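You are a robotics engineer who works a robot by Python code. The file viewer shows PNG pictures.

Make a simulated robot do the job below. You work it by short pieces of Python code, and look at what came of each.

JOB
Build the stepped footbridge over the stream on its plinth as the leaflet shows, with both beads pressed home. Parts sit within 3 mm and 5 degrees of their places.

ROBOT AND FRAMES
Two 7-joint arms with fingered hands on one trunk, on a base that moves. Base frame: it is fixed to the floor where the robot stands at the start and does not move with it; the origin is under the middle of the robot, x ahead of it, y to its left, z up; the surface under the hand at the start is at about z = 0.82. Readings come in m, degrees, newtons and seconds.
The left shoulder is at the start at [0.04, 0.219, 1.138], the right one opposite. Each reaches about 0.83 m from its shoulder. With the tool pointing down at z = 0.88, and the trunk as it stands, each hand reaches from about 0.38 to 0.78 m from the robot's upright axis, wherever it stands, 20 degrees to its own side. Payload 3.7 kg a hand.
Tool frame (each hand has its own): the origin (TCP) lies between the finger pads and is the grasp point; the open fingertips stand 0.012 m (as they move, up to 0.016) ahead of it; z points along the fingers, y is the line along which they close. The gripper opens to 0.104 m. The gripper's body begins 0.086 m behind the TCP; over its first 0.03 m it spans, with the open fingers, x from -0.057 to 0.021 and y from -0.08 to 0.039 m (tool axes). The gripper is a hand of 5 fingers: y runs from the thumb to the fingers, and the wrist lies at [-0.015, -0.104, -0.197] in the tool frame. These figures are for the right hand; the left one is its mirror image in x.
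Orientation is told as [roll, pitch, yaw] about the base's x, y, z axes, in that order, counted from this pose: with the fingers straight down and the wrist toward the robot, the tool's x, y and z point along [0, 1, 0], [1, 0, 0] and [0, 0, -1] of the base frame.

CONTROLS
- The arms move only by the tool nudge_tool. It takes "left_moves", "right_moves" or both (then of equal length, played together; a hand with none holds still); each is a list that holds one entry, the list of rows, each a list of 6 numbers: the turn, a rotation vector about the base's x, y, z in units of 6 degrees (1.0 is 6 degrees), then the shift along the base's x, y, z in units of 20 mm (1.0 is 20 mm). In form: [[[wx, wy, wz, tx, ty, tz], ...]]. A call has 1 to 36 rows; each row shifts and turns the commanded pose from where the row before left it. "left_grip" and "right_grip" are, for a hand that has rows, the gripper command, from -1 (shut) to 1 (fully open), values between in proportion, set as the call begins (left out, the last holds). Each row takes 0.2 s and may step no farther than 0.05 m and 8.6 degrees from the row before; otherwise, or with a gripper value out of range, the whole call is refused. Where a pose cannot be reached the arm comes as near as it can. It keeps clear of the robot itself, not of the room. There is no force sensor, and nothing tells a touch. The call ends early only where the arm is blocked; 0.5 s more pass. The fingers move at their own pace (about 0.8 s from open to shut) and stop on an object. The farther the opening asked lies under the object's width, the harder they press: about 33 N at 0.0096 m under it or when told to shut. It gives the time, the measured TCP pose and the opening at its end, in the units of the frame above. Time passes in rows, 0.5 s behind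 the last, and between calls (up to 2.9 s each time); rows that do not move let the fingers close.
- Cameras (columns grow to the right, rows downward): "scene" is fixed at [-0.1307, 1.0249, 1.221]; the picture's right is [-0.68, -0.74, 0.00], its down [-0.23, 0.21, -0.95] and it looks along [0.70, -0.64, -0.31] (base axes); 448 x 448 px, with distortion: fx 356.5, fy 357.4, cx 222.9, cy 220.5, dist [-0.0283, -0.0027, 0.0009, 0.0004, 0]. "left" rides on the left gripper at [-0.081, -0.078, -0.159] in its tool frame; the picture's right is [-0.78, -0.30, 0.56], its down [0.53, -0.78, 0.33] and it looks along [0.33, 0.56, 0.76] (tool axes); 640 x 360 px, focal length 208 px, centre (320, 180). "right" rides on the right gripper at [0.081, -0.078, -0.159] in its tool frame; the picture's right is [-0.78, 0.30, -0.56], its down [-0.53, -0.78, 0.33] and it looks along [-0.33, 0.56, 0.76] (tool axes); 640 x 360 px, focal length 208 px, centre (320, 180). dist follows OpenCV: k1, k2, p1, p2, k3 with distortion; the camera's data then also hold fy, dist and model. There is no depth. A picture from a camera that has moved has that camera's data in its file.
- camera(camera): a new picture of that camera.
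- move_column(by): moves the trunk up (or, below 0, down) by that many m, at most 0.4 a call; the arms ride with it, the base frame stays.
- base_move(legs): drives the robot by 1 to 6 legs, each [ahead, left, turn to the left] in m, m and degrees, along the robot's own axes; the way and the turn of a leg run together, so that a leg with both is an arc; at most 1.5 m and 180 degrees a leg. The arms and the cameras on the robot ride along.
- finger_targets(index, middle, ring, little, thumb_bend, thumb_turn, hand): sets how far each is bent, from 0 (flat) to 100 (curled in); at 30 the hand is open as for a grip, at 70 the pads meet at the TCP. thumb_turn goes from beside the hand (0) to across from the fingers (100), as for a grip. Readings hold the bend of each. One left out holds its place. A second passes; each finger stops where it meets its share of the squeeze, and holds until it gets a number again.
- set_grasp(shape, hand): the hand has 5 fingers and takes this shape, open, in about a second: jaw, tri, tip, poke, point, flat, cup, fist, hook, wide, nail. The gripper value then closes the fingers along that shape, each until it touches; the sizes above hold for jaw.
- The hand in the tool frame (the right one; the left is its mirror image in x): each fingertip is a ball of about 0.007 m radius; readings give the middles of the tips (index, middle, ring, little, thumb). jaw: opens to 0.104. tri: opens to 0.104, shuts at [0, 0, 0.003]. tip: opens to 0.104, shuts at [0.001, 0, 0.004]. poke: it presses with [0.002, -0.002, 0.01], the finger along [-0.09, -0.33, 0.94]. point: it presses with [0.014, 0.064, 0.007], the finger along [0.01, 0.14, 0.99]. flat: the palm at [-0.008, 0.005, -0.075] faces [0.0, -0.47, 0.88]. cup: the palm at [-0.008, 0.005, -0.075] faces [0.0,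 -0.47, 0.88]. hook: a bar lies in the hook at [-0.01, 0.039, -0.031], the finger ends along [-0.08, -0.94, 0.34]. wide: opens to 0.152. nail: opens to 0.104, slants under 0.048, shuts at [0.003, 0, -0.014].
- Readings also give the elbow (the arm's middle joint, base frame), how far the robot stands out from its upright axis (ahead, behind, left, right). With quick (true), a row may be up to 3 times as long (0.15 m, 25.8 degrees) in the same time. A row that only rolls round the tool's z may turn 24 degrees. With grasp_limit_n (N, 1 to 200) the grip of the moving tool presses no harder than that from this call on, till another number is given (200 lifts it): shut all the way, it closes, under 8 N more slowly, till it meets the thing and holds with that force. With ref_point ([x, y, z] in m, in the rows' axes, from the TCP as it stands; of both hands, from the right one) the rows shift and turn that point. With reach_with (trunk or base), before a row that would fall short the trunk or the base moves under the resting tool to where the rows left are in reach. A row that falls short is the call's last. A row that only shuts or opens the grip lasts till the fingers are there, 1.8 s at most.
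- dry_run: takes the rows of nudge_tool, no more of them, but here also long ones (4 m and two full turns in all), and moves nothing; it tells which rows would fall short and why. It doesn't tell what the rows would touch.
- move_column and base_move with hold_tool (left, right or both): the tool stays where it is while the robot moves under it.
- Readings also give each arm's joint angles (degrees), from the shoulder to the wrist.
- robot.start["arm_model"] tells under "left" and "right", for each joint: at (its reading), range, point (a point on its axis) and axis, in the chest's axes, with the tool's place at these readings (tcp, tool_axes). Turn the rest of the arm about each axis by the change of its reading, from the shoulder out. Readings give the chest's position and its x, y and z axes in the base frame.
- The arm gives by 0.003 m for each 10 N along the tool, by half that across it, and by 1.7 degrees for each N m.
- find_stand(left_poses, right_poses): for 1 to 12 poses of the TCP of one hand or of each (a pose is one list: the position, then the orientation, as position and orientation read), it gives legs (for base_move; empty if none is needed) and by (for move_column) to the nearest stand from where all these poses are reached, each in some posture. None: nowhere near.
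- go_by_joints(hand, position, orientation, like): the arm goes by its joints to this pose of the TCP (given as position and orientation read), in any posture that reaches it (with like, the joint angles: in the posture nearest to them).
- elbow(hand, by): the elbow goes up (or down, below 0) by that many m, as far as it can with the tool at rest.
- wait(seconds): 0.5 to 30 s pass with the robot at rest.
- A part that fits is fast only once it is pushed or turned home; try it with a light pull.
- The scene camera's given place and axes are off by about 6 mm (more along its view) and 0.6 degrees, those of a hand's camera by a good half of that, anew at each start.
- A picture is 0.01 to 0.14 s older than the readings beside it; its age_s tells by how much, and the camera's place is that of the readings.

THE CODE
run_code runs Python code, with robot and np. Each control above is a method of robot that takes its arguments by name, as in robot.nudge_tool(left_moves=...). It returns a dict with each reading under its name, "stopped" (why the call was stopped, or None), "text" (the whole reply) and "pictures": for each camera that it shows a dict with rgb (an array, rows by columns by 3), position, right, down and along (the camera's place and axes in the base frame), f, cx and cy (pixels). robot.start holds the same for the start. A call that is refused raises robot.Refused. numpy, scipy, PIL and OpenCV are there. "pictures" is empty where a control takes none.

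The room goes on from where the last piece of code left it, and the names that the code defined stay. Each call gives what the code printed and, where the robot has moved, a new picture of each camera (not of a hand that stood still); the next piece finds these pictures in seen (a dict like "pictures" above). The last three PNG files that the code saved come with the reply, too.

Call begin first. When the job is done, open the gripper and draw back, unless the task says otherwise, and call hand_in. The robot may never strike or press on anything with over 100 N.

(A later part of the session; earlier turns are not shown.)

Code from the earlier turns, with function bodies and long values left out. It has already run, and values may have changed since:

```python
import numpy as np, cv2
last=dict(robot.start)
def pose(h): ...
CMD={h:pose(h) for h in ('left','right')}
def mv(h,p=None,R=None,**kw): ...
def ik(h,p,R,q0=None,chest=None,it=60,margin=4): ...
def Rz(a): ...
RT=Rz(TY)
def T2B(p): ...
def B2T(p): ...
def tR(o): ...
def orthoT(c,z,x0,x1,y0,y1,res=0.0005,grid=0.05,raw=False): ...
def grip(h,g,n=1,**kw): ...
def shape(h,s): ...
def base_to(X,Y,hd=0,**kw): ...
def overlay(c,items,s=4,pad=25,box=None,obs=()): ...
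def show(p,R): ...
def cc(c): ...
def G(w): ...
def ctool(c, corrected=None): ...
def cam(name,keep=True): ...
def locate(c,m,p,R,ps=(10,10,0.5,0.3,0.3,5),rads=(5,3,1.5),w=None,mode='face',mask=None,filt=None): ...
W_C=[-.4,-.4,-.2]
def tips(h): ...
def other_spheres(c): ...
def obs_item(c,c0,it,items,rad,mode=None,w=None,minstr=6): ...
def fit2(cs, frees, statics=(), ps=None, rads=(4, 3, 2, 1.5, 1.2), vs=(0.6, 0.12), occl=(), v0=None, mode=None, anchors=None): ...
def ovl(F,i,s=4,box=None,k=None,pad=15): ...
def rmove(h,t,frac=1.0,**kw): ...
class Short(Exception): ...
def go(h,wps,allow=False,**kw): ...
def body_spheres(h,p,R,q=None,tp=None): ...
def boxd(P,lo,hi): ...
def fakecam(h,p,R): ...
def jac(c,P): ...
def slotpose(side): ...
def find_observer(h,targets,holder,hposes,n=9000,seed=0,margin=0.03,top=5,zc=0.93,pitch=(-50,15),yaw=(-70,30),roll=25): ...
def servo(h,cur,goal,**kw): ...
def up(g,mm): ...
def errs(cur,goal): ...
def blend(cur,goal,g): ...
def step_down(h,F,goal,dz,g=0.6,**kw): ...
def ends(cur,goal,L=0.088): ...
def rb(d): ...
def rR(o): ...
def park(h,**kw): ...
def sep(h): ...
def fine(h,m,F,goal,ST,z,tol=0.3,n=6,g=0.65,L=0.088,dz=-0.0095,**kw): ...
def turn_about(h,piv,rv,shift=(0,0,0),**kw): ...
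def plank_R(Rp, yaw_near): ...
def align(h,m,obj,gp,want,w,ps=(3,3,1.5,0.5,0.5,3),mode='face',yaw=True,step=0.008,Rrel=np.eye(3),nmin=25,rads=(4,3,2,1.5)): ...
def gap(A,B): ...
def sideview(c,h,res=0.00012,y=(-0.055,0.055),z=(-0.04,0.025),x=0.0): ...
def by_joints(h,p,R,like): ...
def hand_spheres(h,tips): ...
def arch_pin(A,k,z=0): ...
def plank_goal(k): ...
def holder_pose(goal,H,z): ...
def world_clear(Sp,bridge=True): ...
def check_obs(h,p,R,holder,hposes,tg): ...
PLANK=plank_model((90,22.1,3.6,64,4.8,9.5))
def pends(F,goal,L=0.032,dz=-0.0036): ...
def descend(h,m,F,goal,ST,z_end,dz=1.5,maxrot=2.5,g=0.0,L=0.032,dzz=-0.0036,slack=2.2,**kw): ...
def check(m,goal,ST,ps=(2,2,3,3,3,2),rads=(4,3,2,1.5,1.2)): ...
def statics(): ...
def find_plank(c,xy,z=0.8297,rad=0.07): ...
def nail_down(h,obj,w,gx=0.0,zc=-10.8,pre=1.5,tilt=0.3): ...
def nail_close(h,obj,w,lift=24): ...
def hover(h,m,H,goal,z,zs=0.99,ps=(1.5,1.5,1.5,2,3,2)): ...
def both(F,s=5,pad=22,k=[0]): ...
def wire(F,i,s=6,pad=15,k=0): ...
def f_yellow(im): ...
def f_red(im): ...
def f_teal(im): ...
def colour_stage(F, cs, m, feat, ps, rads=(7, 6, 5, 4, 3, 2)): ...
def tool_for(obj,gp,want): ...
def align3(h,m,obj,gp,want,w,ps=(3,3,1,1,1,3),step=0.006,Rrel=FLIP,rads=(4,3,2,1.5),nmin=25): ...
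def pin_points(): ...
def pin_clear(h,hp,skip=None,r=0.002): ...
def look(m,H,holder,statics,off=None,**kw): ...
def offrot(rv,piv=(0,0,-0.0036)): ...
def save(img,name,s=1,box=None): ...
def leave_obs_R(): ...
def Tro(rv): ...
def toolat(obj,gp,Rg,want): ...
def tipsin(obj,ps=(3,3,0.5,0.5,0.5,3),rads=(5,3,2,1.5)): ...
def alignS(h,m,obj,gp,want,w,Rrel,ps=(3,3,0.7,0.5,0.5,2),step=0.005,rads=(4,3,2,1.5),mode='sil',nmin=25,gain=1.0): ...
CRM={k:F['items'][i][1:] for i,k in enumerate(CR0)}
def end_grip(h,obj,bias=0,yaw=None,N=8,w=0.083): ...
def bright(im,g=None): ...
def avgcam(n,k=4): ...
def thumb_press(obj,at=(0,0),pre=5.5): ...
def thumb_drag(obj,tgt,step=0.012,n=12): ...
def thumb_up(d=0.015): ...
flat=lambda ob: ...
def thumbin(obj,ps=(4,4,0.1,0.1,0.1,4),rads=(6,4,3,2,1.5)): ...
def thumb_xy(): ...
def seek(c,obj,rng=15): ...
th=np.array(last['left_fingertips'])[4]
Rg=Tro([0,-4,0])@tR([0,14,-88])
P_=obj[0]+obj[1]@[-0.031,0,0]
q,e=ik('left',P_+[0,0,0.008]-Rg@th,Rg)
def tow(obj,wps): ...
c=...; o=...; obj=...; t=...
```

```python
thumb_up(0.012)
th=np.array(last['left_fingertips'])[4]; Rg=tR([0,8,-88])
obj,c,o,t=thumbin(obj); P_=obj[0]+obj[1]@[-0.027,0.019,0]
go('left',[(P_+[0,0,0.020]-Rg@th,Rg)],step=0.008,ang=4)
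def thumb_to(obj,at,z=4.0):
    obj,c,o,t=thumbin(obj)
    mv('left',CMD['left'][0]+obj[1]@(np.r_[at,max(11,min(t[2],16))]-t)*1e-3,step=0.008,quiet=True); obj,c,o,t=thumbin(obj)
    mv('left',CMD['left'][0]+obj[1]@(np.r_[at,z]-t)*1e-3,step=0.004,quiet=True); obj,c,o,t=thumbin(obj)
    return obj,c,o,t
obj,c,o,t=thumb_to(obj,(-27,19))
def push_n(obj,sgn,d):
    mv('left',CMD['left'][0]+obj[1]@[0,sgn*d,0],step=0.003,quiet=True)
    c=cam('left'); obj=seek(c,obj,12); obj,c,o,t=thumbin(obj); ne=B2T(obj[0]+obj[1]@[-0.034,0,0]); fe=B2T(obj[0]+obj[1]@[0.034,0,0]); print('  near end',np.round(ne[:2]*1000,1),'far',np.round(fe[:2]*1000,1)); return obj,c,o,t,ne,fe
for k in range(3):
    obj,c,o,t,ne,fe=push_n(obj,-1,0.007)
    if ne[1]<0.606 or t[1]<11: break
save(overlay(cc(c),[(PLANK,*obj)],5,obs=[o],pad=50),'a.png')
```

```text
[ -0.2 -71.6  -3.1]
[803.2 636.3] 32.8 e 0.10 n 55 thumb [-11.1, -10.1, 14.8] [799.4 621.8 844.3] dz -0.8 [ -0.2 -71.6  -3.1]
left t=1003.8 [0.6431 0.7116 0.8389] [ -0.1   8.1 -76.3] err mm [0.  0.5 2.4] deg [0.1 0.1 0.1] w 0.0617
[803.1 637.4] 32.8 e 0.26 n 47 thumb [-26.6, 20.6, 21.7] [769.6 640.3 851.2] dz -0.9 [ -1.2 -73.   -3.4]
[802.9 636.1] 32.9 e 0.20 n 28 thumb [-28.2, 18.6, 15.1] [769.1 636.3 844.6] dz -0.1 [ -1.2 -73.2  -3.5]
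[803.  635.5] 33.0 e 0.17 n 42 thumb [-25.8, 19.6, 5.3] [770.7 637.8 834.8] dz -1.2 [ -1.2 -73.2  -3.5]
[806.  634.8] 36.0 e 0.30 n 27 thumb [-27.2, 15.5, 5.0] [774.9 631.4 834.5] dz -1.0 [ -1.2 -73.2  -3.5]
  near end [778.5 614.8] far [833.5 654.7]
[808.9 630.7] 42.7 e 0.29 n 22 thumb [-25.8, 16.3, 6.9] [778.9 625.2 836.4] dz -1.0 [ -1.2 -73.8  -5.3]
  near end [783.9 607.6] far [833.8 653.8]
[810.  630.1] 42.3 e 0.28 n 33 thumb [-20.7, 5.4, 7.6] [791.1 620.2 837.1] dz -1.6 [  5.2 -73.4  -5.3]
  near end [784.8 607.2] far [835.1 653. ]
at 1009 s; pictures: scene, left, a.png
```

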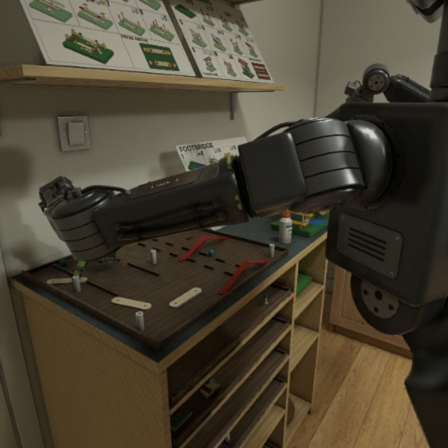

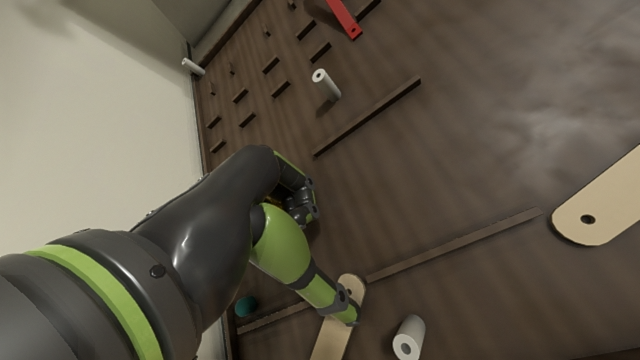

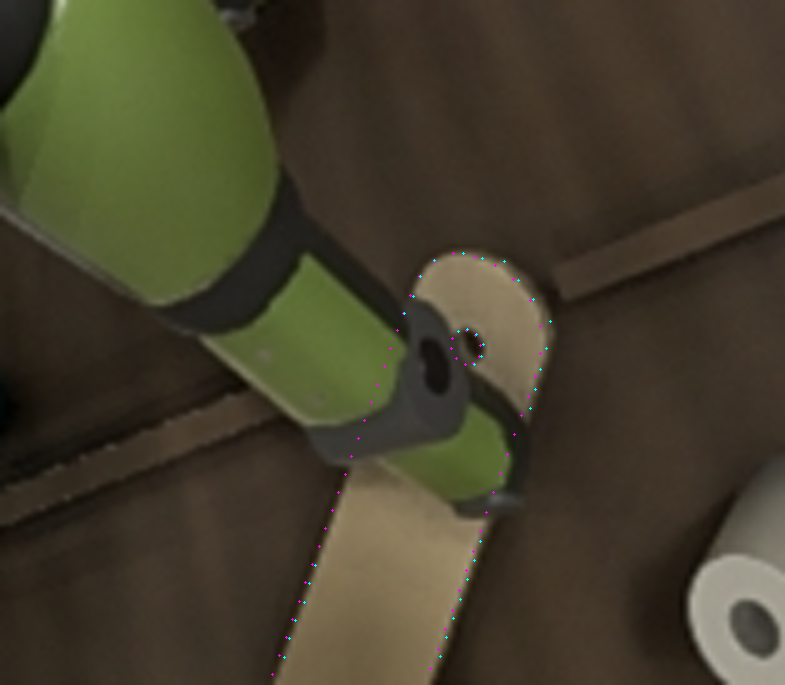

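```python
thumb_up(0.012)
th=np.array(last['left_fingertips'])[4]; Rg=Tro([0,-10,0])@tR([0,6,-88])
obj,c,o,t=thumbin(obj); P_=obj[0]+obj[1]@[0.034,0,0]+T2B([0.019,0.001,0])
q,e=ik('left',P_+[0,0,0.005]-Rg@th,Rg); print(np.round(q),e)
go('left',[(P_+[0,0,0.020]-Rg@th,Rg)],step=0.012,ang=4)
at=obj[1].T@(P_-obj[0])*1000
obj,c,o,t=thumb_to(obj,at[:2])
def push_d(obj,d):
    mv('left',CMD['left'][0]+T2B(np.r_[d,0]),step=0.003,quiet=True)
    c=cam('left'); obj=seek(c,(obj[0]+0.5*T2B(np.r_[d,0]),obj[1]),12); obj,c,o,t=thumbin(obj); ne=B2T(obj[0]+obj[1]@[-0.034,0,0]); fe=B2T(obj[0]+obj[1]@[0.034,0,0]); print('  near end',np.round(ne[:2]*1000,1),'far',np.round(fe[:2]*1000,1)); return obj,c,o,t,ne,fe
for k in range(5):
    obj,c,o,t,ne,fe=push_d(obj,[-0.008,0])
    if fe[0]<0.80 or np.hypot(max(t[0]-34,0),t[1])<11.5: break
save(overlay(cc(c),[(PLANK,*obj)],5,obs=[o],pad=50),'a.png')
```

```text
[ -0.6 -71.8  -3.4]
[809.2 631.6] 43.2 e 0.29 n 35 thumb [-27.0, 8.8, 16.4] [783.5 619.6 845.9] dz -0.5 [ -0.6 -71.8  -3.4]
[ 67.  46. -53.  29.  96. -73. -90.] 2.1890552446531936e-05
left t=1012.4 [0.7226 0.7439 0.8413] [ 10.3   5.4 -75.2] err mm [-0.1 -1.5  2. ] deg [-0.1 -0.3  0.2] w 0.0615
[809.5 630.4] 42.7 e 0.27 n 86 thumb [50.0, -9.3, 23.0] [852.6 657.5 852.5] dz -1.8 [ -1.4 -73.6  -4.7]
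[808.3 628.5] 42.8 e 0.21 n 83 thumb [48.2, -11.7, 16.0] [851.6 652.6 845.5] dz -1.7 [ -1.4 -73.6  -4.7]
[809.4 629.8] 42.6 e 0.23 n 68 thumb [49.3, -13.0, 3.4] [854.5 653.6 832.8] dz -0.9 [ -1.2 -73.9  -4.8]
[802.7 630.4] 49.6 e 0.43 n 68 thumb [44.6, -16.5, 2.9] [844.1 653.7 832.4] dz -0.4 [ -1.2 -73.9  -4.8]
  near end [780.7 604.5] far [824.7 656.3]
[798.9 630.5] 56.0 e 0.40 n 60 thumb [40.3, -19.9, 2.4] [837.9 652.8 831.8] dz -0.7 [ -1.4 -73.2  -4. ]
  near end [779.9 602.3] far [817.9 658.7]
[794.3 628.5] 60.3 e 0.10 n 59 thumb [38.6, -17.5, 4.2] [828.6 653.4 833.7] dz -2.0 [ -1.3 -74.3  -4.5]
  near end [777.5 599. ] far [811.1 658. ]
[788.4 626.5] 66.9 e 0.20 n 61 thumb [38.3, -18.2, 4.6] [820.2 654.6 834. ] dz -1.0 [ -2.  -75.5  -6. ]
  near end [775.1 595.3] far [801.8 657.8]
[785.7 627.3] 72.5 e 0.14 n 61 thumb [35.0, -19.6, 3.7] [814.9 654.8 833.1] dz -1.3 [ -0.7 -73.5  -4.6]
  near end [775.5 594.9] far [795.9 659.8]
at 1020 s; pictures: scene, left, a.png
```

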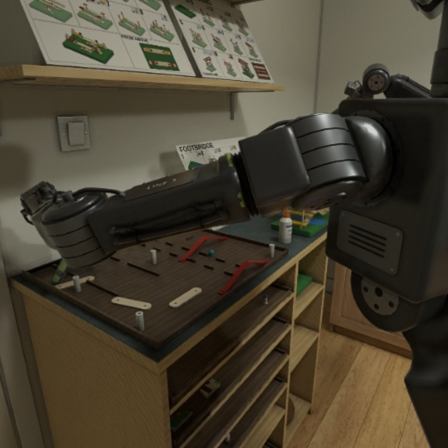

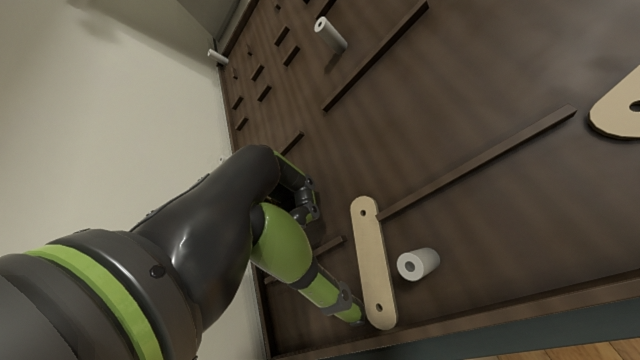

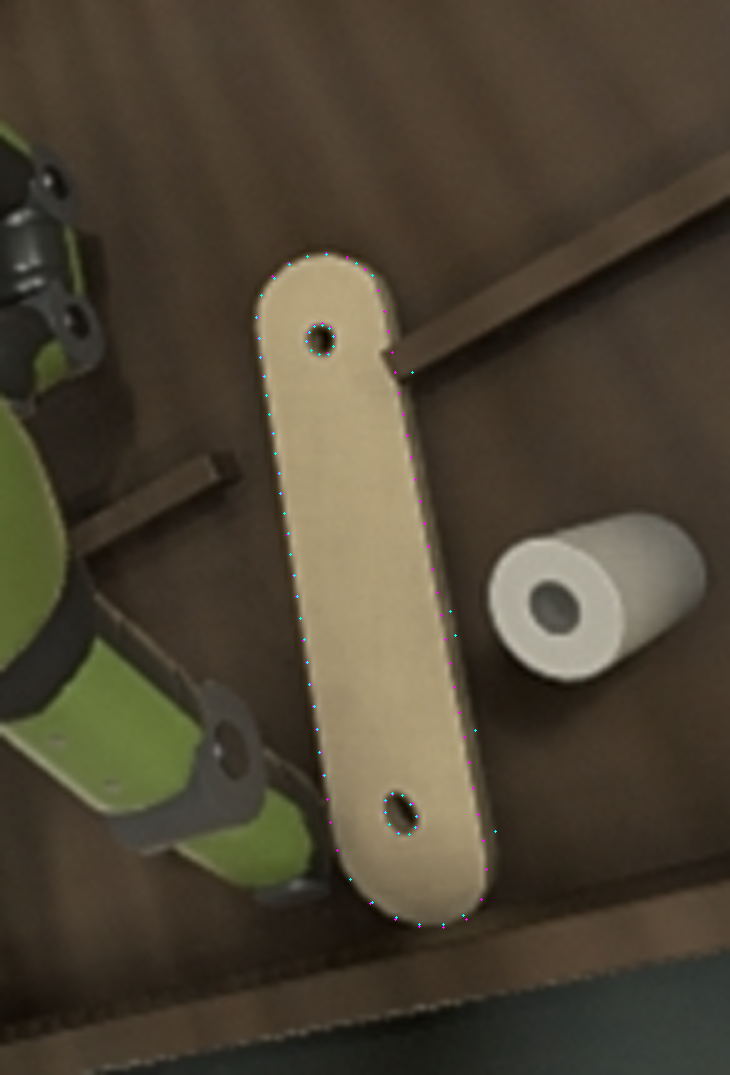

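```python
thumb_up(0.012)
th=np.array(last['left_fingertips'])[4]; Rg=tR([0,14,-95]); obj,c,o,t=thumbin(obj); P_=obj[0]+obj[1]@[0.022,0,0]
q,e=ik('left',P_+[0,0,0.005]-Rg@th,Rg); print(np.round(q),e)
go('left',[(P_+[0,0,0.018]-Rg@th,Rg)],step=0.012,ang=4)
obj,c,o,t=thumb_press(obj,(22,-3),pre=5.5)
for k in range(9):
    d=obj[1]@[-0.010,np.clip(-t[1]*0.5e-3,-0.003,0.003),0]; mv('left',CMD['left'][0]+d,step=0.004,quiet=True)
    obj,c,o,t=thumbin((obj[0]+0.7*d,obj[1]),ps=(6,6,0,0,0,6),rads=(10,8,6,4,3,2,1.5))
    if B2T(obj[0])[1]<0.562 or t[0]<-36 or abs(t[1])>9: break
save(overlay(cc(c),[(PLANK,*obj)],5,obs=[o],pad=50),'a.png')
```

```text
[ -1.2 -72.8  -3.6]
[786.5 626.7] 72.8 e 0.14 n 60 thumb [34.5, -19.2, 14.3] [815.  654.  843.7] dz -1.1 [ -1.2 -72.8  -3.6]
[ 62.  53. -56.  50.  93. -81. -76.] 0.0001540131146506109
left t=1022.9 [0.6558 0.7229 0.8265] [ -0.2  14.  -83.4] err mm [ 0.  -1.9  0.1] deg [-0.   0.2  0. ] w 0.0616
[785.9 626.7] 71.7 e 0.35 n 66 thumb [22.8, -0.8, 18.6] [793.9 648.1 848.1] dz 0.0 [ -1.4 -73.5  -4. ]
[786.9 626.2] 71.9 e 0.37 n 68 thumb [22.1, -2.0, 11.8] [795.7 646.5 841.2] dz -0.7 [ -1.4 -73.5  -4. ]
[784.8 627.2] 72.6 e 0.22 n 67 thumb [21.4, -4.6, 6.3] [795.5 646.2 835.7] dz -1.3 [ -1.4 -73.5  -4. ]
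[786.2 626.4] 73.0 e 0.17 n 60 thumb [8.7, 9.7, 6.8] [779.5 637.5 836.2] dz -2.7 [-14.5 -71.7  -3.6]
at 1026 s; pictures: scene, left, a.png
```

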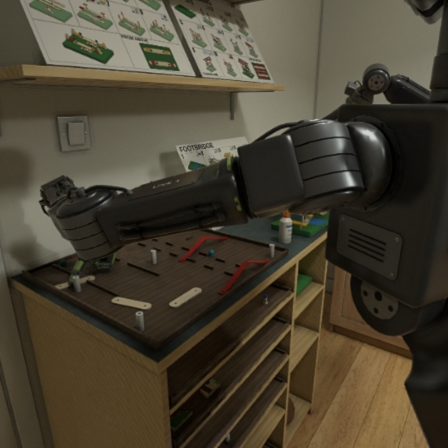

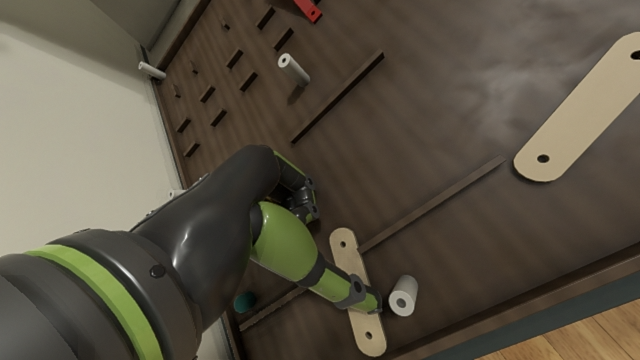

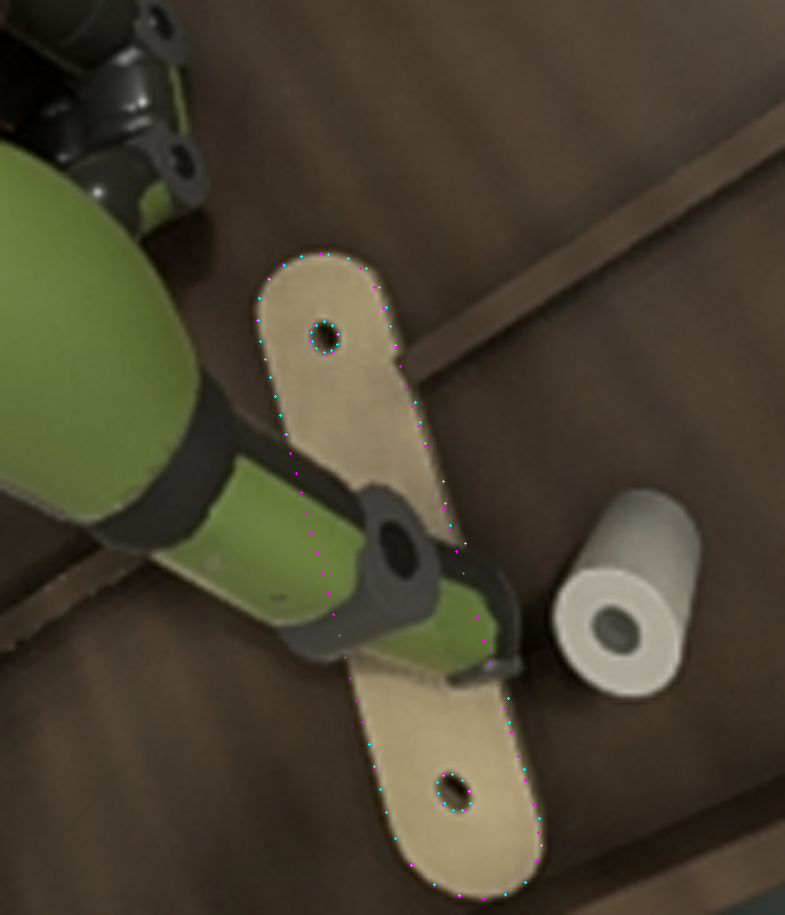

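```python
mv('left',CMD['left'][0]+obj[1]@[0.004,-0.010,0],step=0.004,quiet=True); obj,c,o,t=thumbin(obj)
for k in range(9):
    d=obj[1]@[-0.009,np.clip(-(t[1]+1)*0.6e-3,-0.004,0.003),0]; mv('left',CMD['left'][0]+d,step=0.004,quiet=True)
    obj,c,o,t=thumbin((obj[0]+0.6*d,obj[1]),ps=(6,6,0,0,0,6),rads=(10,8,6,4,3,2,1.5))
    if B2T(obj[0])[1]<0.562 or t[0]<-34 or abs(t[1])>9: break
save(overlay(cc(c),[(PLANK,*obj)],5,obs=[o],pad=50),'a.png')
```

```text
[787.4 624.9] 73.0 e 0.19 n 65 thumb [10.2, 6.2, 6.8] [784.5 636.5 836.2] dz -2.4 [-17.9 -72.2  -4. ]
[789.7 619. ] 73.0 e 0.24 n 68 thumb [7.8, 6.0, 8.6] [786.3 628.1 838.1] dz -3.5 [-17.1 -72.3  -4.6]
[790.6 617.4] 73.1 e 0.23 n 64 thumb [1.3, 4.0, 8.4] [787.1 619.8 837.9] dz -3.2 [-17.1 -72.3  -4.6]
[791.3 614.5] 72.1 e 0.25 n 54 thumb [-5.6, 0.9, 7.1] [788.8 609.4 836.6] dz -2.1 [-17.1 -72.3  -4.6]
[789.9 612.4] 72.3 e 0.29 n 49 thumb [-13.9, -1.5, 7.0] [787.1 598.8 836.5] dz -2.5 [-15.7 -71.   -4.3]
[791.3 609.4] 72.2 e 0.28 n 45 thumb [-18.3, 2.2, 7.9] [783.7 592.6 837.4] dz -5.0 [-17.5 -70.3  -3.7]
[789.4 602.9] 71.5 e 0.32 n 35 thumb [-24.6, 2.7, 8.2] [778.9 580.4 837.7] dz -4.6 [-20.8 -70.9  -4.4]
[788.4 601.5] 72.2 e 0.29 n 23 thumb [-31.9, 5.7, 7.5] [773.2 572.9 837. ] dz -2.8 [-24.8 -71.6  -4.7]
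[786.  596.6] 72.3 e 0.15 n 17 thumb [-38.0, 6.4, 5.7] [768.3 562.3 835.2] dz -0.9 [-30.6 -71.5  -4.8]
at 1035 s; pictures: scene, left, a.png
```

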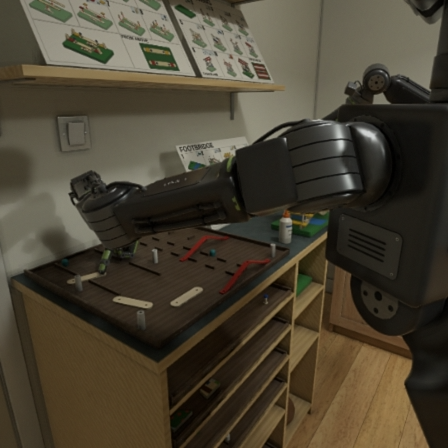

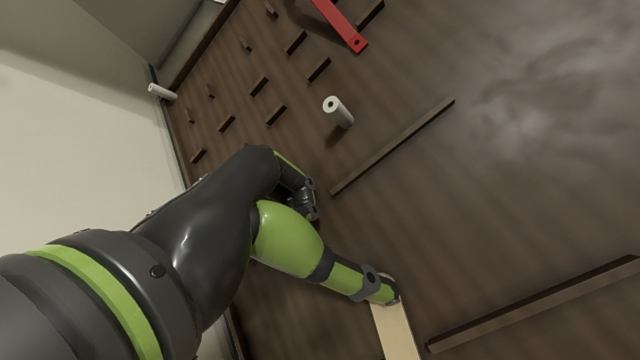

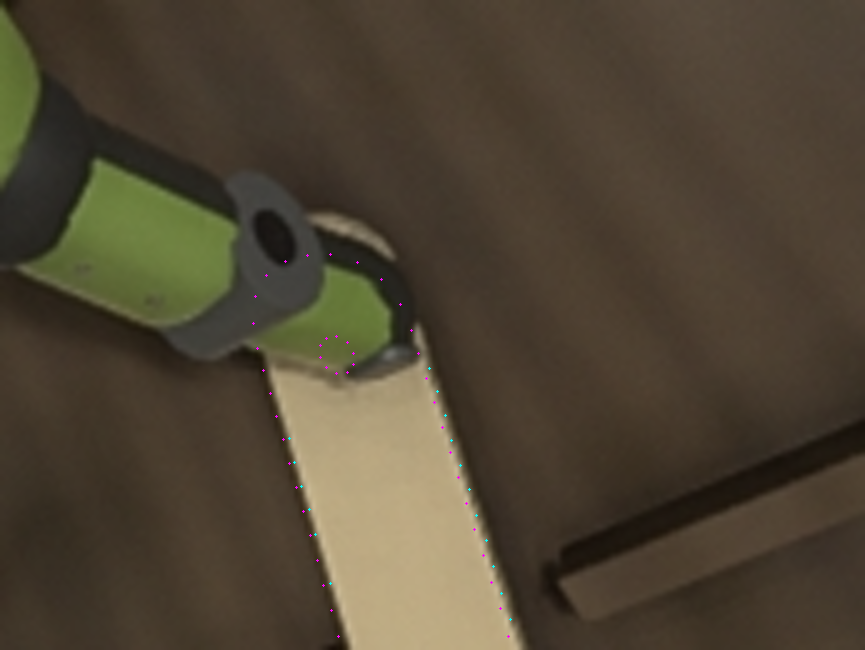

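```python
thumb_up(0.016)
th=np.array(last['left_fingertips'])[4]; Rg=tR([0,5,-90]); obj=(obj[0]+obj[1]@[-0.007,0,0],obj[1]); P_=obj[0]+obj[1]@[0.054,0,0]
go('left',[(P_+[0,0,0.022]-Rg@th,Rg)],step=0.015,ang=4)
obj,c,o,t=thumbin(obj,rads=(8,6,4,3,2,1.5))
obj,c,o,t=thumb_to(obj,(54,0))
for k in range(7):
    d=obj[1]@[-0.009,np.clip(-t[1]*0.8e-3,-0.003,0.003),0]; mv('left',CMD['left'][0]+d,step=0.004,quiet=True)
    obj,c,o,t=thumbin((obj[0]+0.8*obj[1]@[-0.009,0,0],obj[1]),ps=(6,6,0,0,0,6),rads=(10,8,6,4,3,2,1.5))
    if B2T(obj[0])[1]<0.558 or t[0]<46: break
thumb_up(0.035); obj,c,o,t=thumbin(obj); CRM[4]=obj
save(overlay(cc(c),[(PLANK,*obj)],5,obs=[o],pad=50),'a.png')
```

```text
[ -1.7 -70.8  -3.2]
left t=1038.6 [0.6698 0.7201 0.8432] [  0.5   4.9 -78.3] err mm [-1.  -0.6  1.1] deg [ 0.  -0.5  0.1] w 0.0617
[782.1 591.9] 71.7 e 0.30 n 84 thumb [55.5, -0.3, 24.0] [799.8 644.4 853.5] dz -0.4 [ -1.  -74.3  -4.5]
[782.1 591.9] 71.7 e 0.29 n 84 thumb [55.5, -0.3, 24.0] [799.8 644.4 853.5] dz -0.4 [ -1.  -74.3  -4.5]
[782.  592.1] 71.9 e 0.32 n 79 thumb [53.2, -1.7, 16.9] [800.2 642.1 846.4] dz -1.3 [ -1.  -74.3  -4.5]
[782.9 591.8] 71.7 e 0.21 n 66 thumb [53.3, 0.1, 4.5] [799.5 642.5 834. ] dz -0.9 [ -0.9 -73.3  -5.4]
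[781.6 583.6] 70.5 e 0.20 n 69 thumb [52.5, 2.5, 3.8] [796.8 634.  833.3] dz -1.7 [ -1.6 -71.9  -3.9]
[779.8 576.3] 69.8 e 0.23 n 67 thumb [52.4, 3.1, 4.7] [795.  626.5 834.1] dz -1.4 [ -1.3 -75.3  -4.9]
[776.2 568.3] 68.6 e 0.21 n 69 thumb [52.3, 2.1, 5.8] [793.3 617.8 835.3] dz -2.5 [ -1.3 -75.3  -4.9]
[773.5 558.4] 66.1 e 0.21 n 74 thumb [53.4, 1.3, 3.3] [793.9 607.8 832.8] dz -0.8 [ -0.5 -73.3  -4.1]
[771.8 550.9] 65.5 e 0.19 n 68 thumb [51.4, 2.9, 5.1] [790.6 598.9 834.6] dz -2.0 [ -0.9 -73.8  -4.8]
[ -0.9 -73.8  -4.8]
[771.7 551. ] 65.5 e 0.25 n 86 thumb [50.4, 1.1, 39.0] [791.6 597.4 868.5] dz -1.0 [ -0.9 -73.8  -4.8]
at 1049 s; pictures: scene, left, a.png
```

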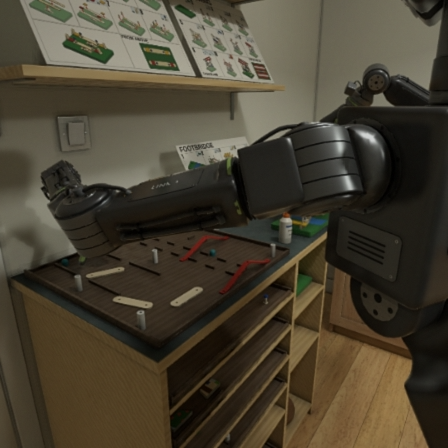

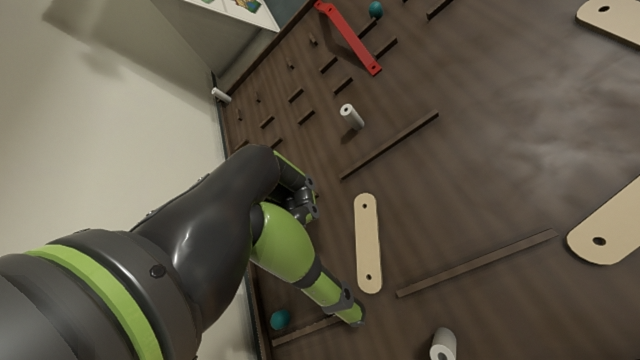

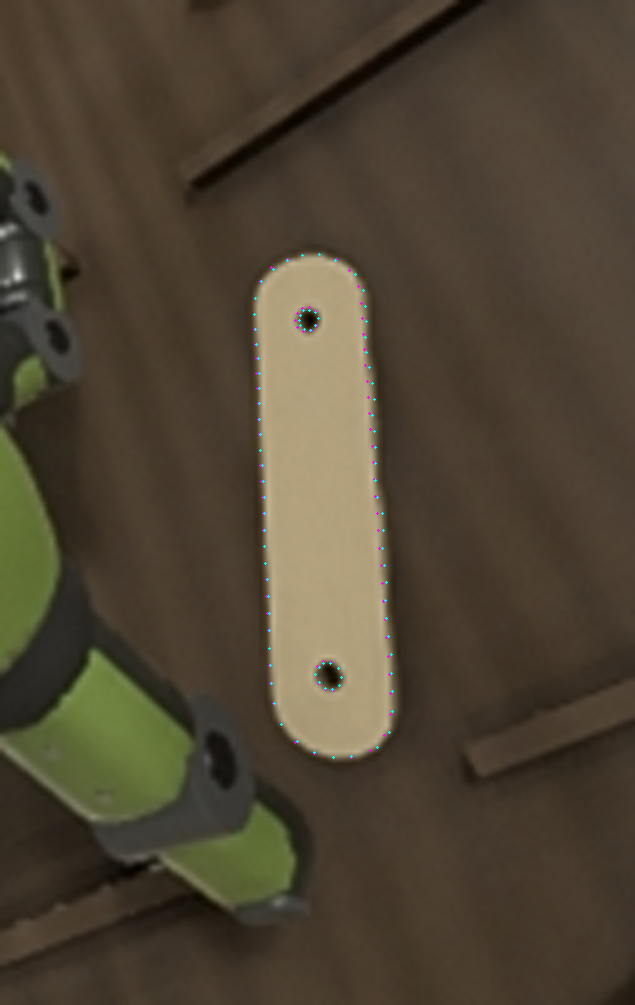

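```python
def nail_pick(obj,yaw,w=W_C,gx=0.0,z0=0.90):
    obj=flat(obj); Rg,Rp=plank_R(obj[1],yaw); obj=(obj[0],Rp); gp=np.array([gx*1e-3,0,0])
    pg=toolat(obj,gp,Rg,[-2.5,-0.6,24])
    go('left',[(np.r_[pg[:2],z0],Rg),(pg,Rg)],step=0.02,quiet=True)
    c=cam('left'); p1,R1,o=locate(c,PLANK,*obj,ps=(8,8,0.2,0.2,0.2,6),rads=(8,6,4,3,2,1.5),w=w,mode='sil'); print(show(p1,R1),o['e'],o['n'])
    obj,c,t=nail_down('left',(p1,R1),w,gx=gx)
    return nail_close('left',obj,w)
mv('left',CMD['left'][0]+[0,0,0.03],step=0.02,quiet=True)
shape('left','nail'); grip('left',G(0.030),n=3,grasp_limit_n=200); print(np.round(np.array(last['left_fingertips'])*1000,1))
HL=nail_pick(CRM[4],-25)
```

```text
[[ -1.4  23.4 -14. ]
 [  8.9  -4.3 -47.5]
 [ 25.2  -6.6 -54.9]
 [ 36.5  -8.3 -62.3]
 [ -2.  -21.8 -15.5]]
(array([771.2, 549.1, 829.4]), array([ 0. ,  0. , 65.6])) 0.2086769371052517 62
 seen [-1.3 -1.3 23.5] ang 0.2 e 0.14 n 61
 seen [-1.8 -0.6  1.6] ang 0.1 e 0.13 n 51
 seen [-2.2 -0.7 -7.8] ang -0.2 e 0.13 n 48
 seen [ -2.8  -1.4 -11. ] ang 0.1 e 0.14 n 47
 cmd z 0.8176 read 0.819 0.8197
 closed 0.0176 sep 31.6
 lifted sep 31.6
in hand [ -3.6  -2.2 -11.9] shift [-0.9 -0.8  0.3] rot [-7.   2.7  0.8] e 0.12 n 41
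at 1062 s; pictures: scene, left, a.png
```

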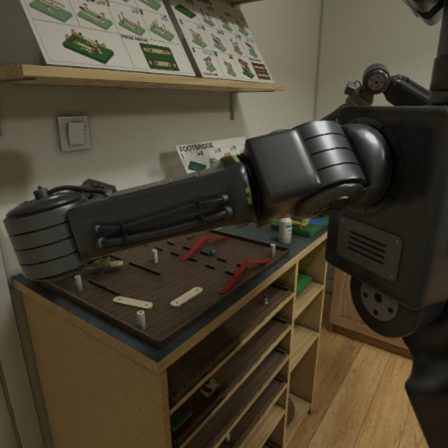

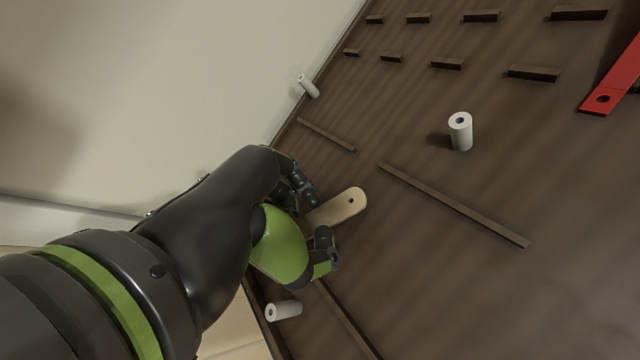

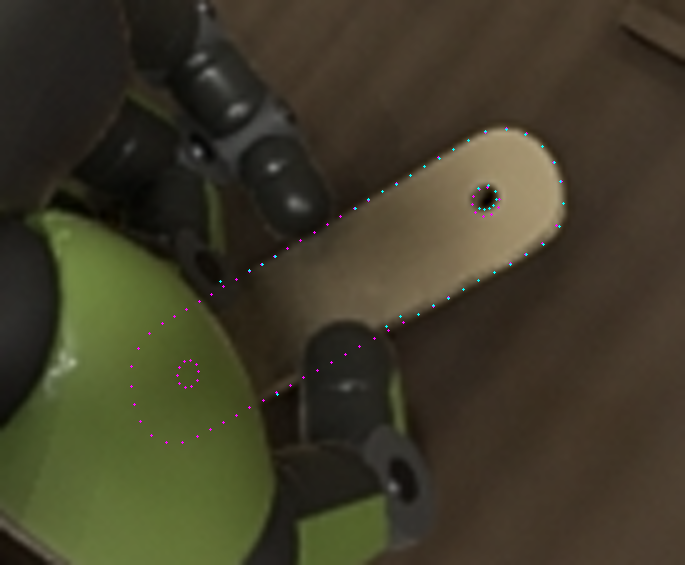

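```python
def lay(X,Y=0.352,H=None):
    Rl=tR([0,0,0]); pT=T2B([X,Y,0])-Rl@np.array([-0.003,-0.0007,0])
    go('left',[(np.r_[CMD['left'][0][:2],0.885],CMD['left'][1]),(np.r_[pT[:2],0.885],Rl),(np.r_[pT[:2],0.845],Rl)],step=0.018,ang=6)
    c=cam('left'); e=pT-ctool(c)[0]; e[2]=0.8288-ctool(c)[0][2]
    mv('left',CMD['left'][0]+e,step=0.004); print(sep('left'))
    grip('left',G(0.031),n=3); mv('left',CMD['left'][0]+[0,0,0.04],step=0.008,quiet=True); grip('left',G(0.030),n=1,grasp_limit_n=200)
    c=cam('left'); p1,R1,o=locate(c,PLANK,T2B([X,Y,0.8376]),RT@Rz(90),ps=(5,5,0.2,0.2,0.2,4),w=W_C,mode='sil',rads=(6,4,3,2,1.5)); print('laid',show(p1,R1),o['e'],o['n'])
    save(overlay(cc(c),[(PLANK,p1,R1)],5,obs=[o],pad=40),'b.png'); return p1,R1
RST={}
RST[4]=lay(0.834)
mv('left',CMD['left'][0]+[0,0,0.03],step=0.02,quiet=True)
for y_ in (-74,):
    q,e=ik('left',CRM[3][0],tR([0,0,y_])); print(np.round(q),e); q,e=ik('left',CRM[1][0],tR([0,0,0])); print(np.round(q),e)
```

```text
left t=1066.1 [0.7459 0.5133 0.8463] [ 0.4  0.1 11.6] err mm [-0.4 -2.3  1.3] deg [ 0.4  0.2 -0. ] w 0.0171
left t=1067.6 [0.7473 0.5142 0.828 ] [ 0.2  0.1 11.6] err mm [ 0.9 -2.6  1.1] deg [ 0.2  0.1 -0. ] w 0.0163
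31.9
laid (array([836.2, 352.2, 837.6]), array([-0. ,  0. , 89.1])) 0.09039422247181511 62
[ 39.  97. -66. 110. 119. -35. -53.] 4.8208621844007524e-05
[ 39.  73. -65. 140.  28. -88.  95.] 0.022550033389528296
at 1072 s; pictures: scene, left, b.png
```

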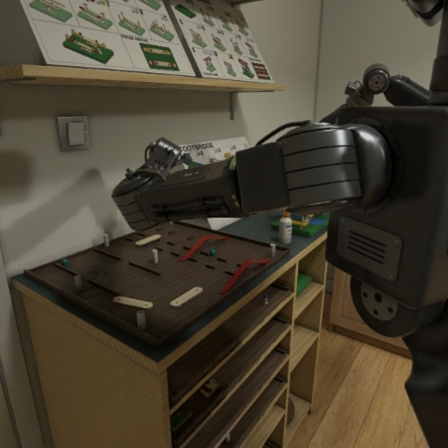

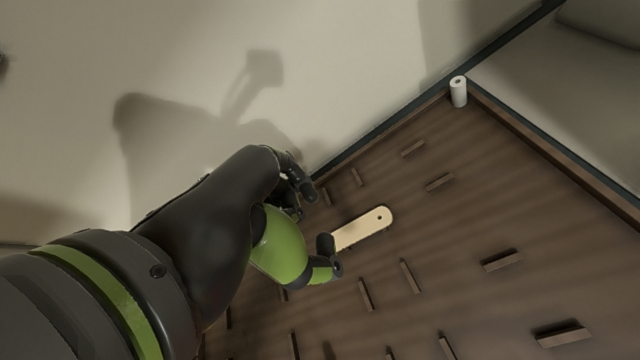

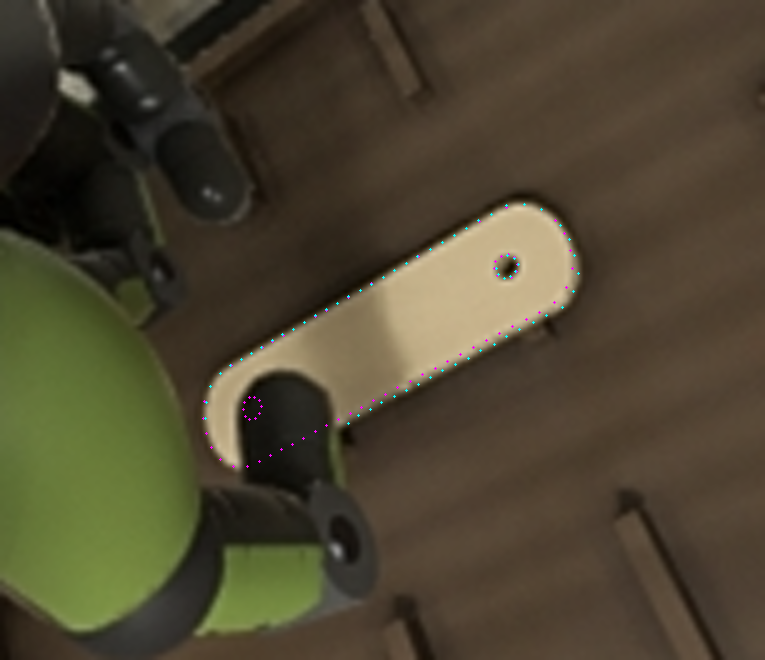

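```python
go('left',[(T2B([0.68,0.48,0.93]),tR([0,0,-30]))],step=0.03)
base_to(0.06,0.33,-15,hold_tool='left')
HL=nail_pick(CRM[3],-74)
RST[3]=lay(0.768)
```

```text
left t=1073.7 [0.5671 0.607  0.9317] [  0.4   0.  -18.6] err mm [-2.5  0.1  1.7] deg [ 0.4 -0.1 -0.2] w 0.0302
base (array([0.0642, 0.3287]), -14.8) t 1078.8 [0.62, 0.358, 0.555, 0.543]
(array([613.1, 601.8, 829.4]), array([ 0. ,  0. , 16.5])) 0.19695013853475893 67
 seen [-3.2  3.  22.3] ang 0.5 e 0.12 n 67
 seen [-3.5 -1.8  2.8] ang -0.0 e 0.11 n 55
 seen [-2.8 -1.1 -7.8] ang -0.0 e 0.07 n 50
 seen [ -2.8  -0.9 -10.1] ang -0.0 e 0.09 n 50
 cmd z 0.8176 read 0.8202 0.8196
 closed 0.0173 sep 30.5
 lifted sep 30.9
in hand [-3.3 -0.5 -8.9] shift [-0.5 -0.3  1.3] rot [0.9 7.7 1.7] e 0.08 n 42
left t=1092.7 [0.682  0.5016 0.8433] [ 0.   0.1 11.6] err mm [ 0.4 -0.7 -1.7] deg [-0.   0.1 -0. ] w 0.0157
left t=1093.9 [0.6827 0.502  0.8284] [ 0.   0.1 11.6] err mm [ 2.8 -1.7 -1.5] deg [-0.   0.1 -0. ] w 0.0157
30.9
laid (array([769.4, 352.1, 837.6]), array([-0.,  0., 91.])) 0.12084164160081405 62
at 1097 s; pictures: scene, right, left, a.png, b.png
```

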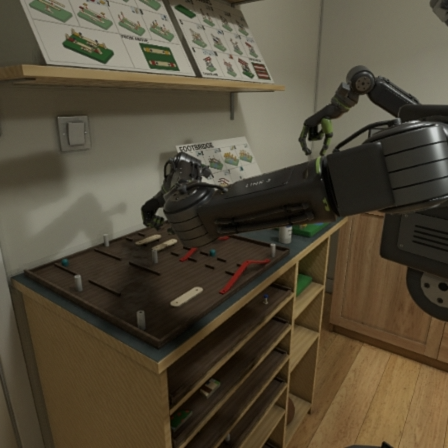

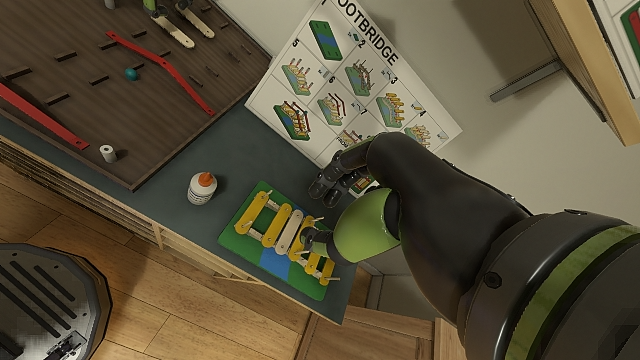

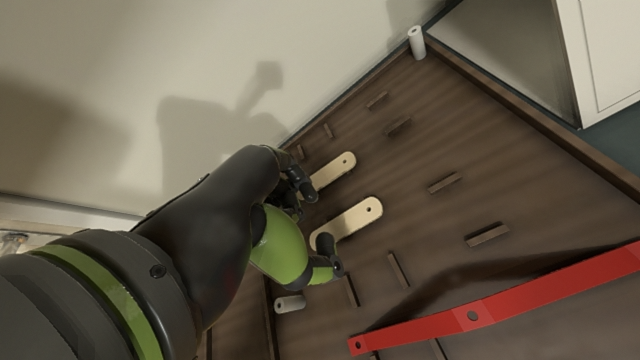

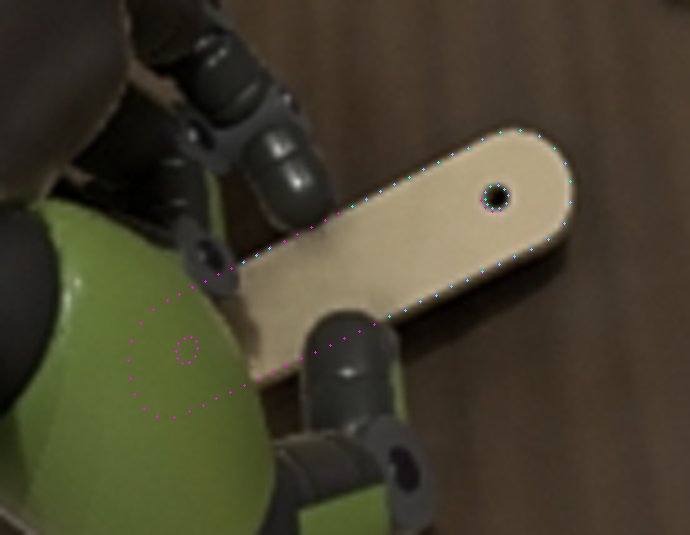

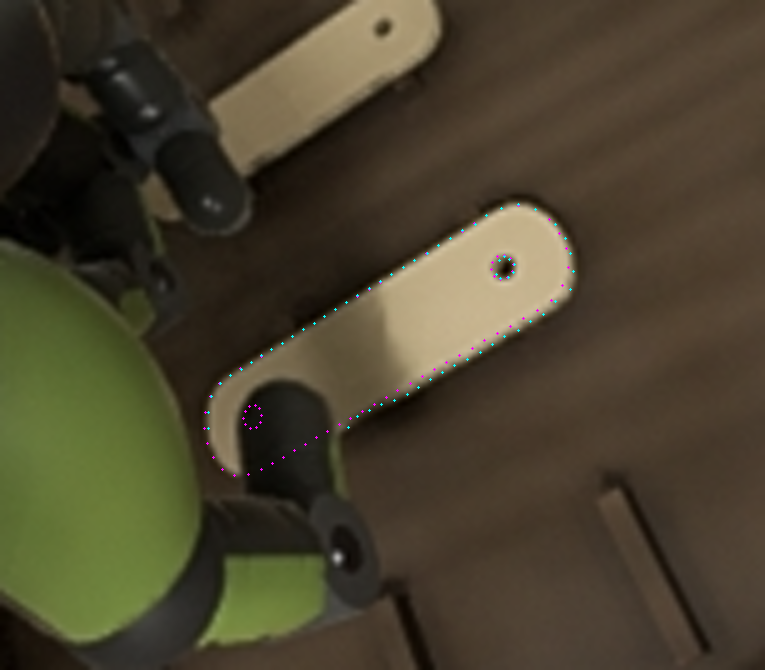

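```python
go('left',[(CMD['left'][0]+[0,0,0.05],CMD['left'][1]),(T2B([0.62,0.46,0.93]),tR([0,0,0]))],step=0.03)
base_to(0.0,0.30,0,hold_tool='left')
c=cam('left'); save(orthoT(c,0.834,0.47,0.70,0.26,0.42,res=0.0003,grid=0.02),'c.png')
HL=nail_pick(CRM[1],0)
```

```text
left t=1099.6 [0.517  0.5754 0.9264] [-0.1  0.1 11.7] err mm [ 2.2  0.1 -3.6] deg [-0.1  0.1  0.1] w 0.0314
base (array([-0.0002,  0.3054]), -0.09999999999999964) t 1104.2 [0.688, 0.357, 0.444, 0.544]
(array([539.9, 519.3, 829.4]), array([ 0. ,  0. , 90.3])) 0.24952203351827107 65
 seen [-6.9  0.8 23.6] ang 0.0 e 0.18 n 65
 seen [-2.3 -0.7  1. ] ang -0.1 e 0.12 n 50
 seen [-2.8 -0.7 -8.1] ang 0.3 e 0.11 n 51
 seen [ -3.1  -1.1 -11.3] ang -0.2 e 0.16 n 50
 cmd z 0.8184 read 0.8182 0.8189
 closed 0.0163 sep 31.6
 lifted sep 31.6
in hand [ -4.1  -2.5 -11.2] shift [-0.8 -1.3  0. ] rot [-6.   1.   1.4] e 0.17 n 40
at 1112 s; pictures: scene, right, left, c.png, a.png
```

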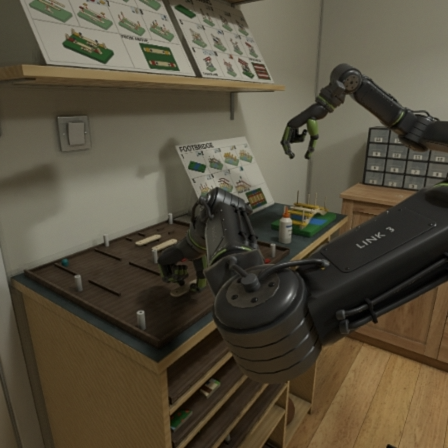

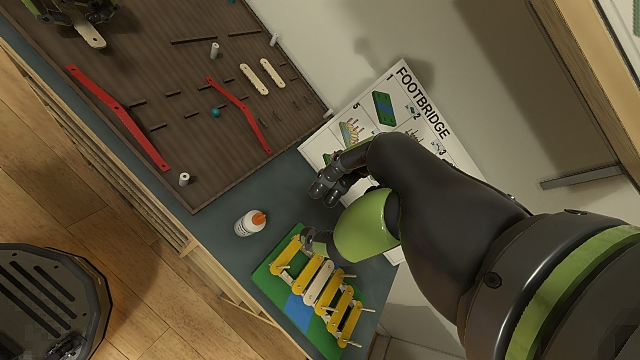

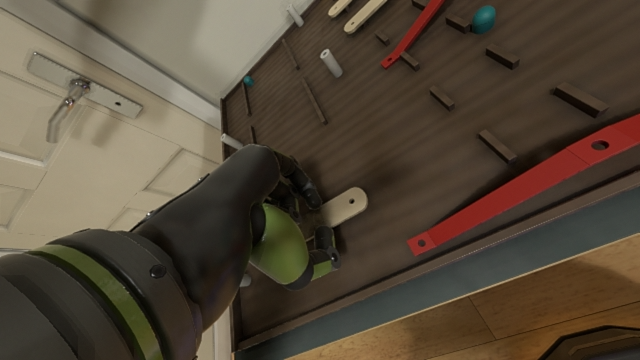

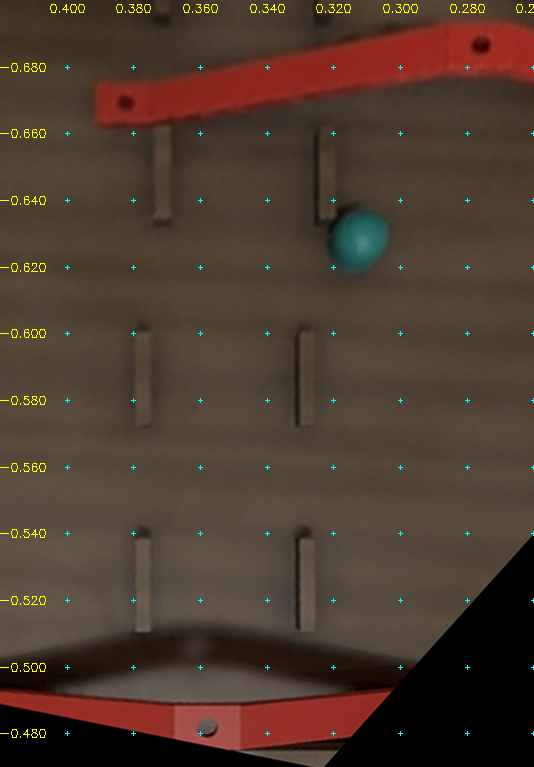

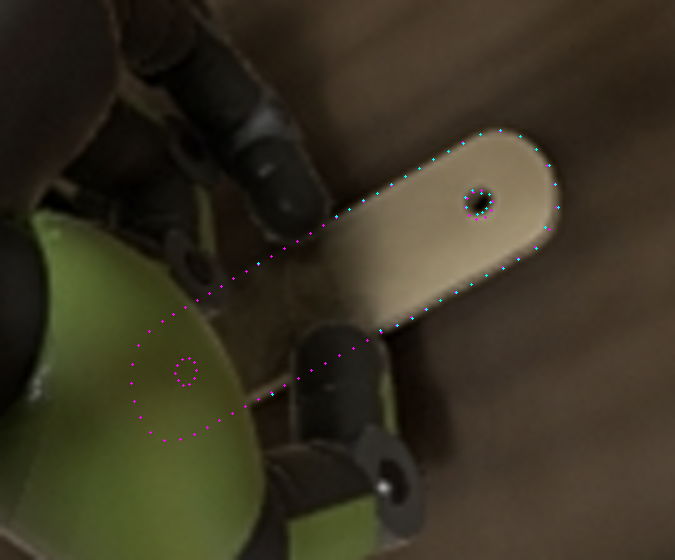

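```python
RST[1]=lay(0.585,0.354)
mv('left',CMD['left'][0]+[0,0,0.03],step=0.02,quiet=True)
shape('left','tri'); grip('left',G(0.092),n=2); grip('left',G(0.10),n=2); print(tips('left'))
print(np.round(ik('left',T2B([0.586,0.354,0.84]),tR([0,0,-90]))[0]))
go('left',[(T2B([0.586,0.354,0.89]),tR([0,0,-90]))],step=0.02,ang=7)
c=cam('left'); p1,R1,o=locate(c,PLANK,*RST[1],ps=(5,5,0.2,0.2,0.2,4),w=W_C,mode='sil',rads=(6,4,3,2,1.5)); print(show(p1,R1),o['e'],o['n'])
HL=end_grip('left',(p1,R1),bias=0,yaw=-90)
```

```text
left t=1115.3 [0.5021 0.4682 0.846 ] [ 0.1 -0.1 11.6] err mm [0.1 0.7 1. ] deg [ 0.1 -0.1  0. ] w 0.0159
left t=1116.8 [0.5007 0.4676 0.8299] [ 0.1 -0.1 11.6] err mm [-0.5 -0.5  1.6] deg [ 0.1 -0.1  0. ] w 0.0157
30.9
laid (array([585.7, 354.2, 837.5]), array([ 0. ,  0. , 89.8])) 0.11587975274105466 63
[[-8.8, 56.9, 2.6], [8.9, 57.4, 3.6], [-0.8, -57.5, 1.7]]
[ 69.  15. -63.  48.  95. -75. -66.]
left t=1128.0 [0.5029 0.4651 0.8919] [ -0.1   0.  -78.6] err mm [0.1 0.5 1.9] deg [-0.   0.1 -0.2] w 0.0965
(array([584.6, 355.5, 837.5]), array([ 0. , -0. , 89.5])) 0.10539793483256937 86
 seen [-1.   2.5 16. ] [-0.   0.1 -0.2] e 0.14 n 86 [584.4 353.7 837.4]
 seen [-0.1  0.2  6.8] [ 0.  -0.  -0.4] e 0.13 n 75 [584.6 354.8 837.3]
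 seen [0.2 1.  5.3] [ 0.  -0.1 -0.2] e 0.10 n 79 [585.5 354.  837.3]
 seen [-0.4 -0.1  2.5] [ 0.2 -0.1 -0.3] e 0.14 n 73 [584.  355.4 837.2]
 seen [-0.3  1.7  3.7] [ 0.3 -0.2 -0.3] e 0.14 n 78 [584.8 354.7 837.2]
0.09 102.7 [[-9.4, 51.1, 4.2], [9.2, 50.9, 3.8], [0.0, -51.7, 3.7]]
0.08650000000000001 98.15 [[-9.4, 47.7, 4.5], [9.1, 49.8, 3.4], [-0.2, -49.4, 3.2]]
0.083 97.9 [[-9.0, 47.8, 4.0], [9.2, 49.2, 4.2], [-0.2, -49.4, 3.2]]
 seen [1.  2.3 6.1] [-0.4  0.2  0.2] e 0.11 n 70 [586.8 352.9 837.3]
in hand [0.9 1.9 4. ] shift [-0.1 -0.4 -0.3] rot [0.3 0.3 0. ] e 0.11 n 70
97.9 tips in plank frame [[-46.0, 9.7, 0.0], [-47.3, -8.5, -0.3], [51.3, 1.3, 0.9]] (array([584.4, 355.1, 843.6]), array([-0.3,  0. , 89.1]))
at 1137 s; pictures: scene, left, b.png, a.png
```

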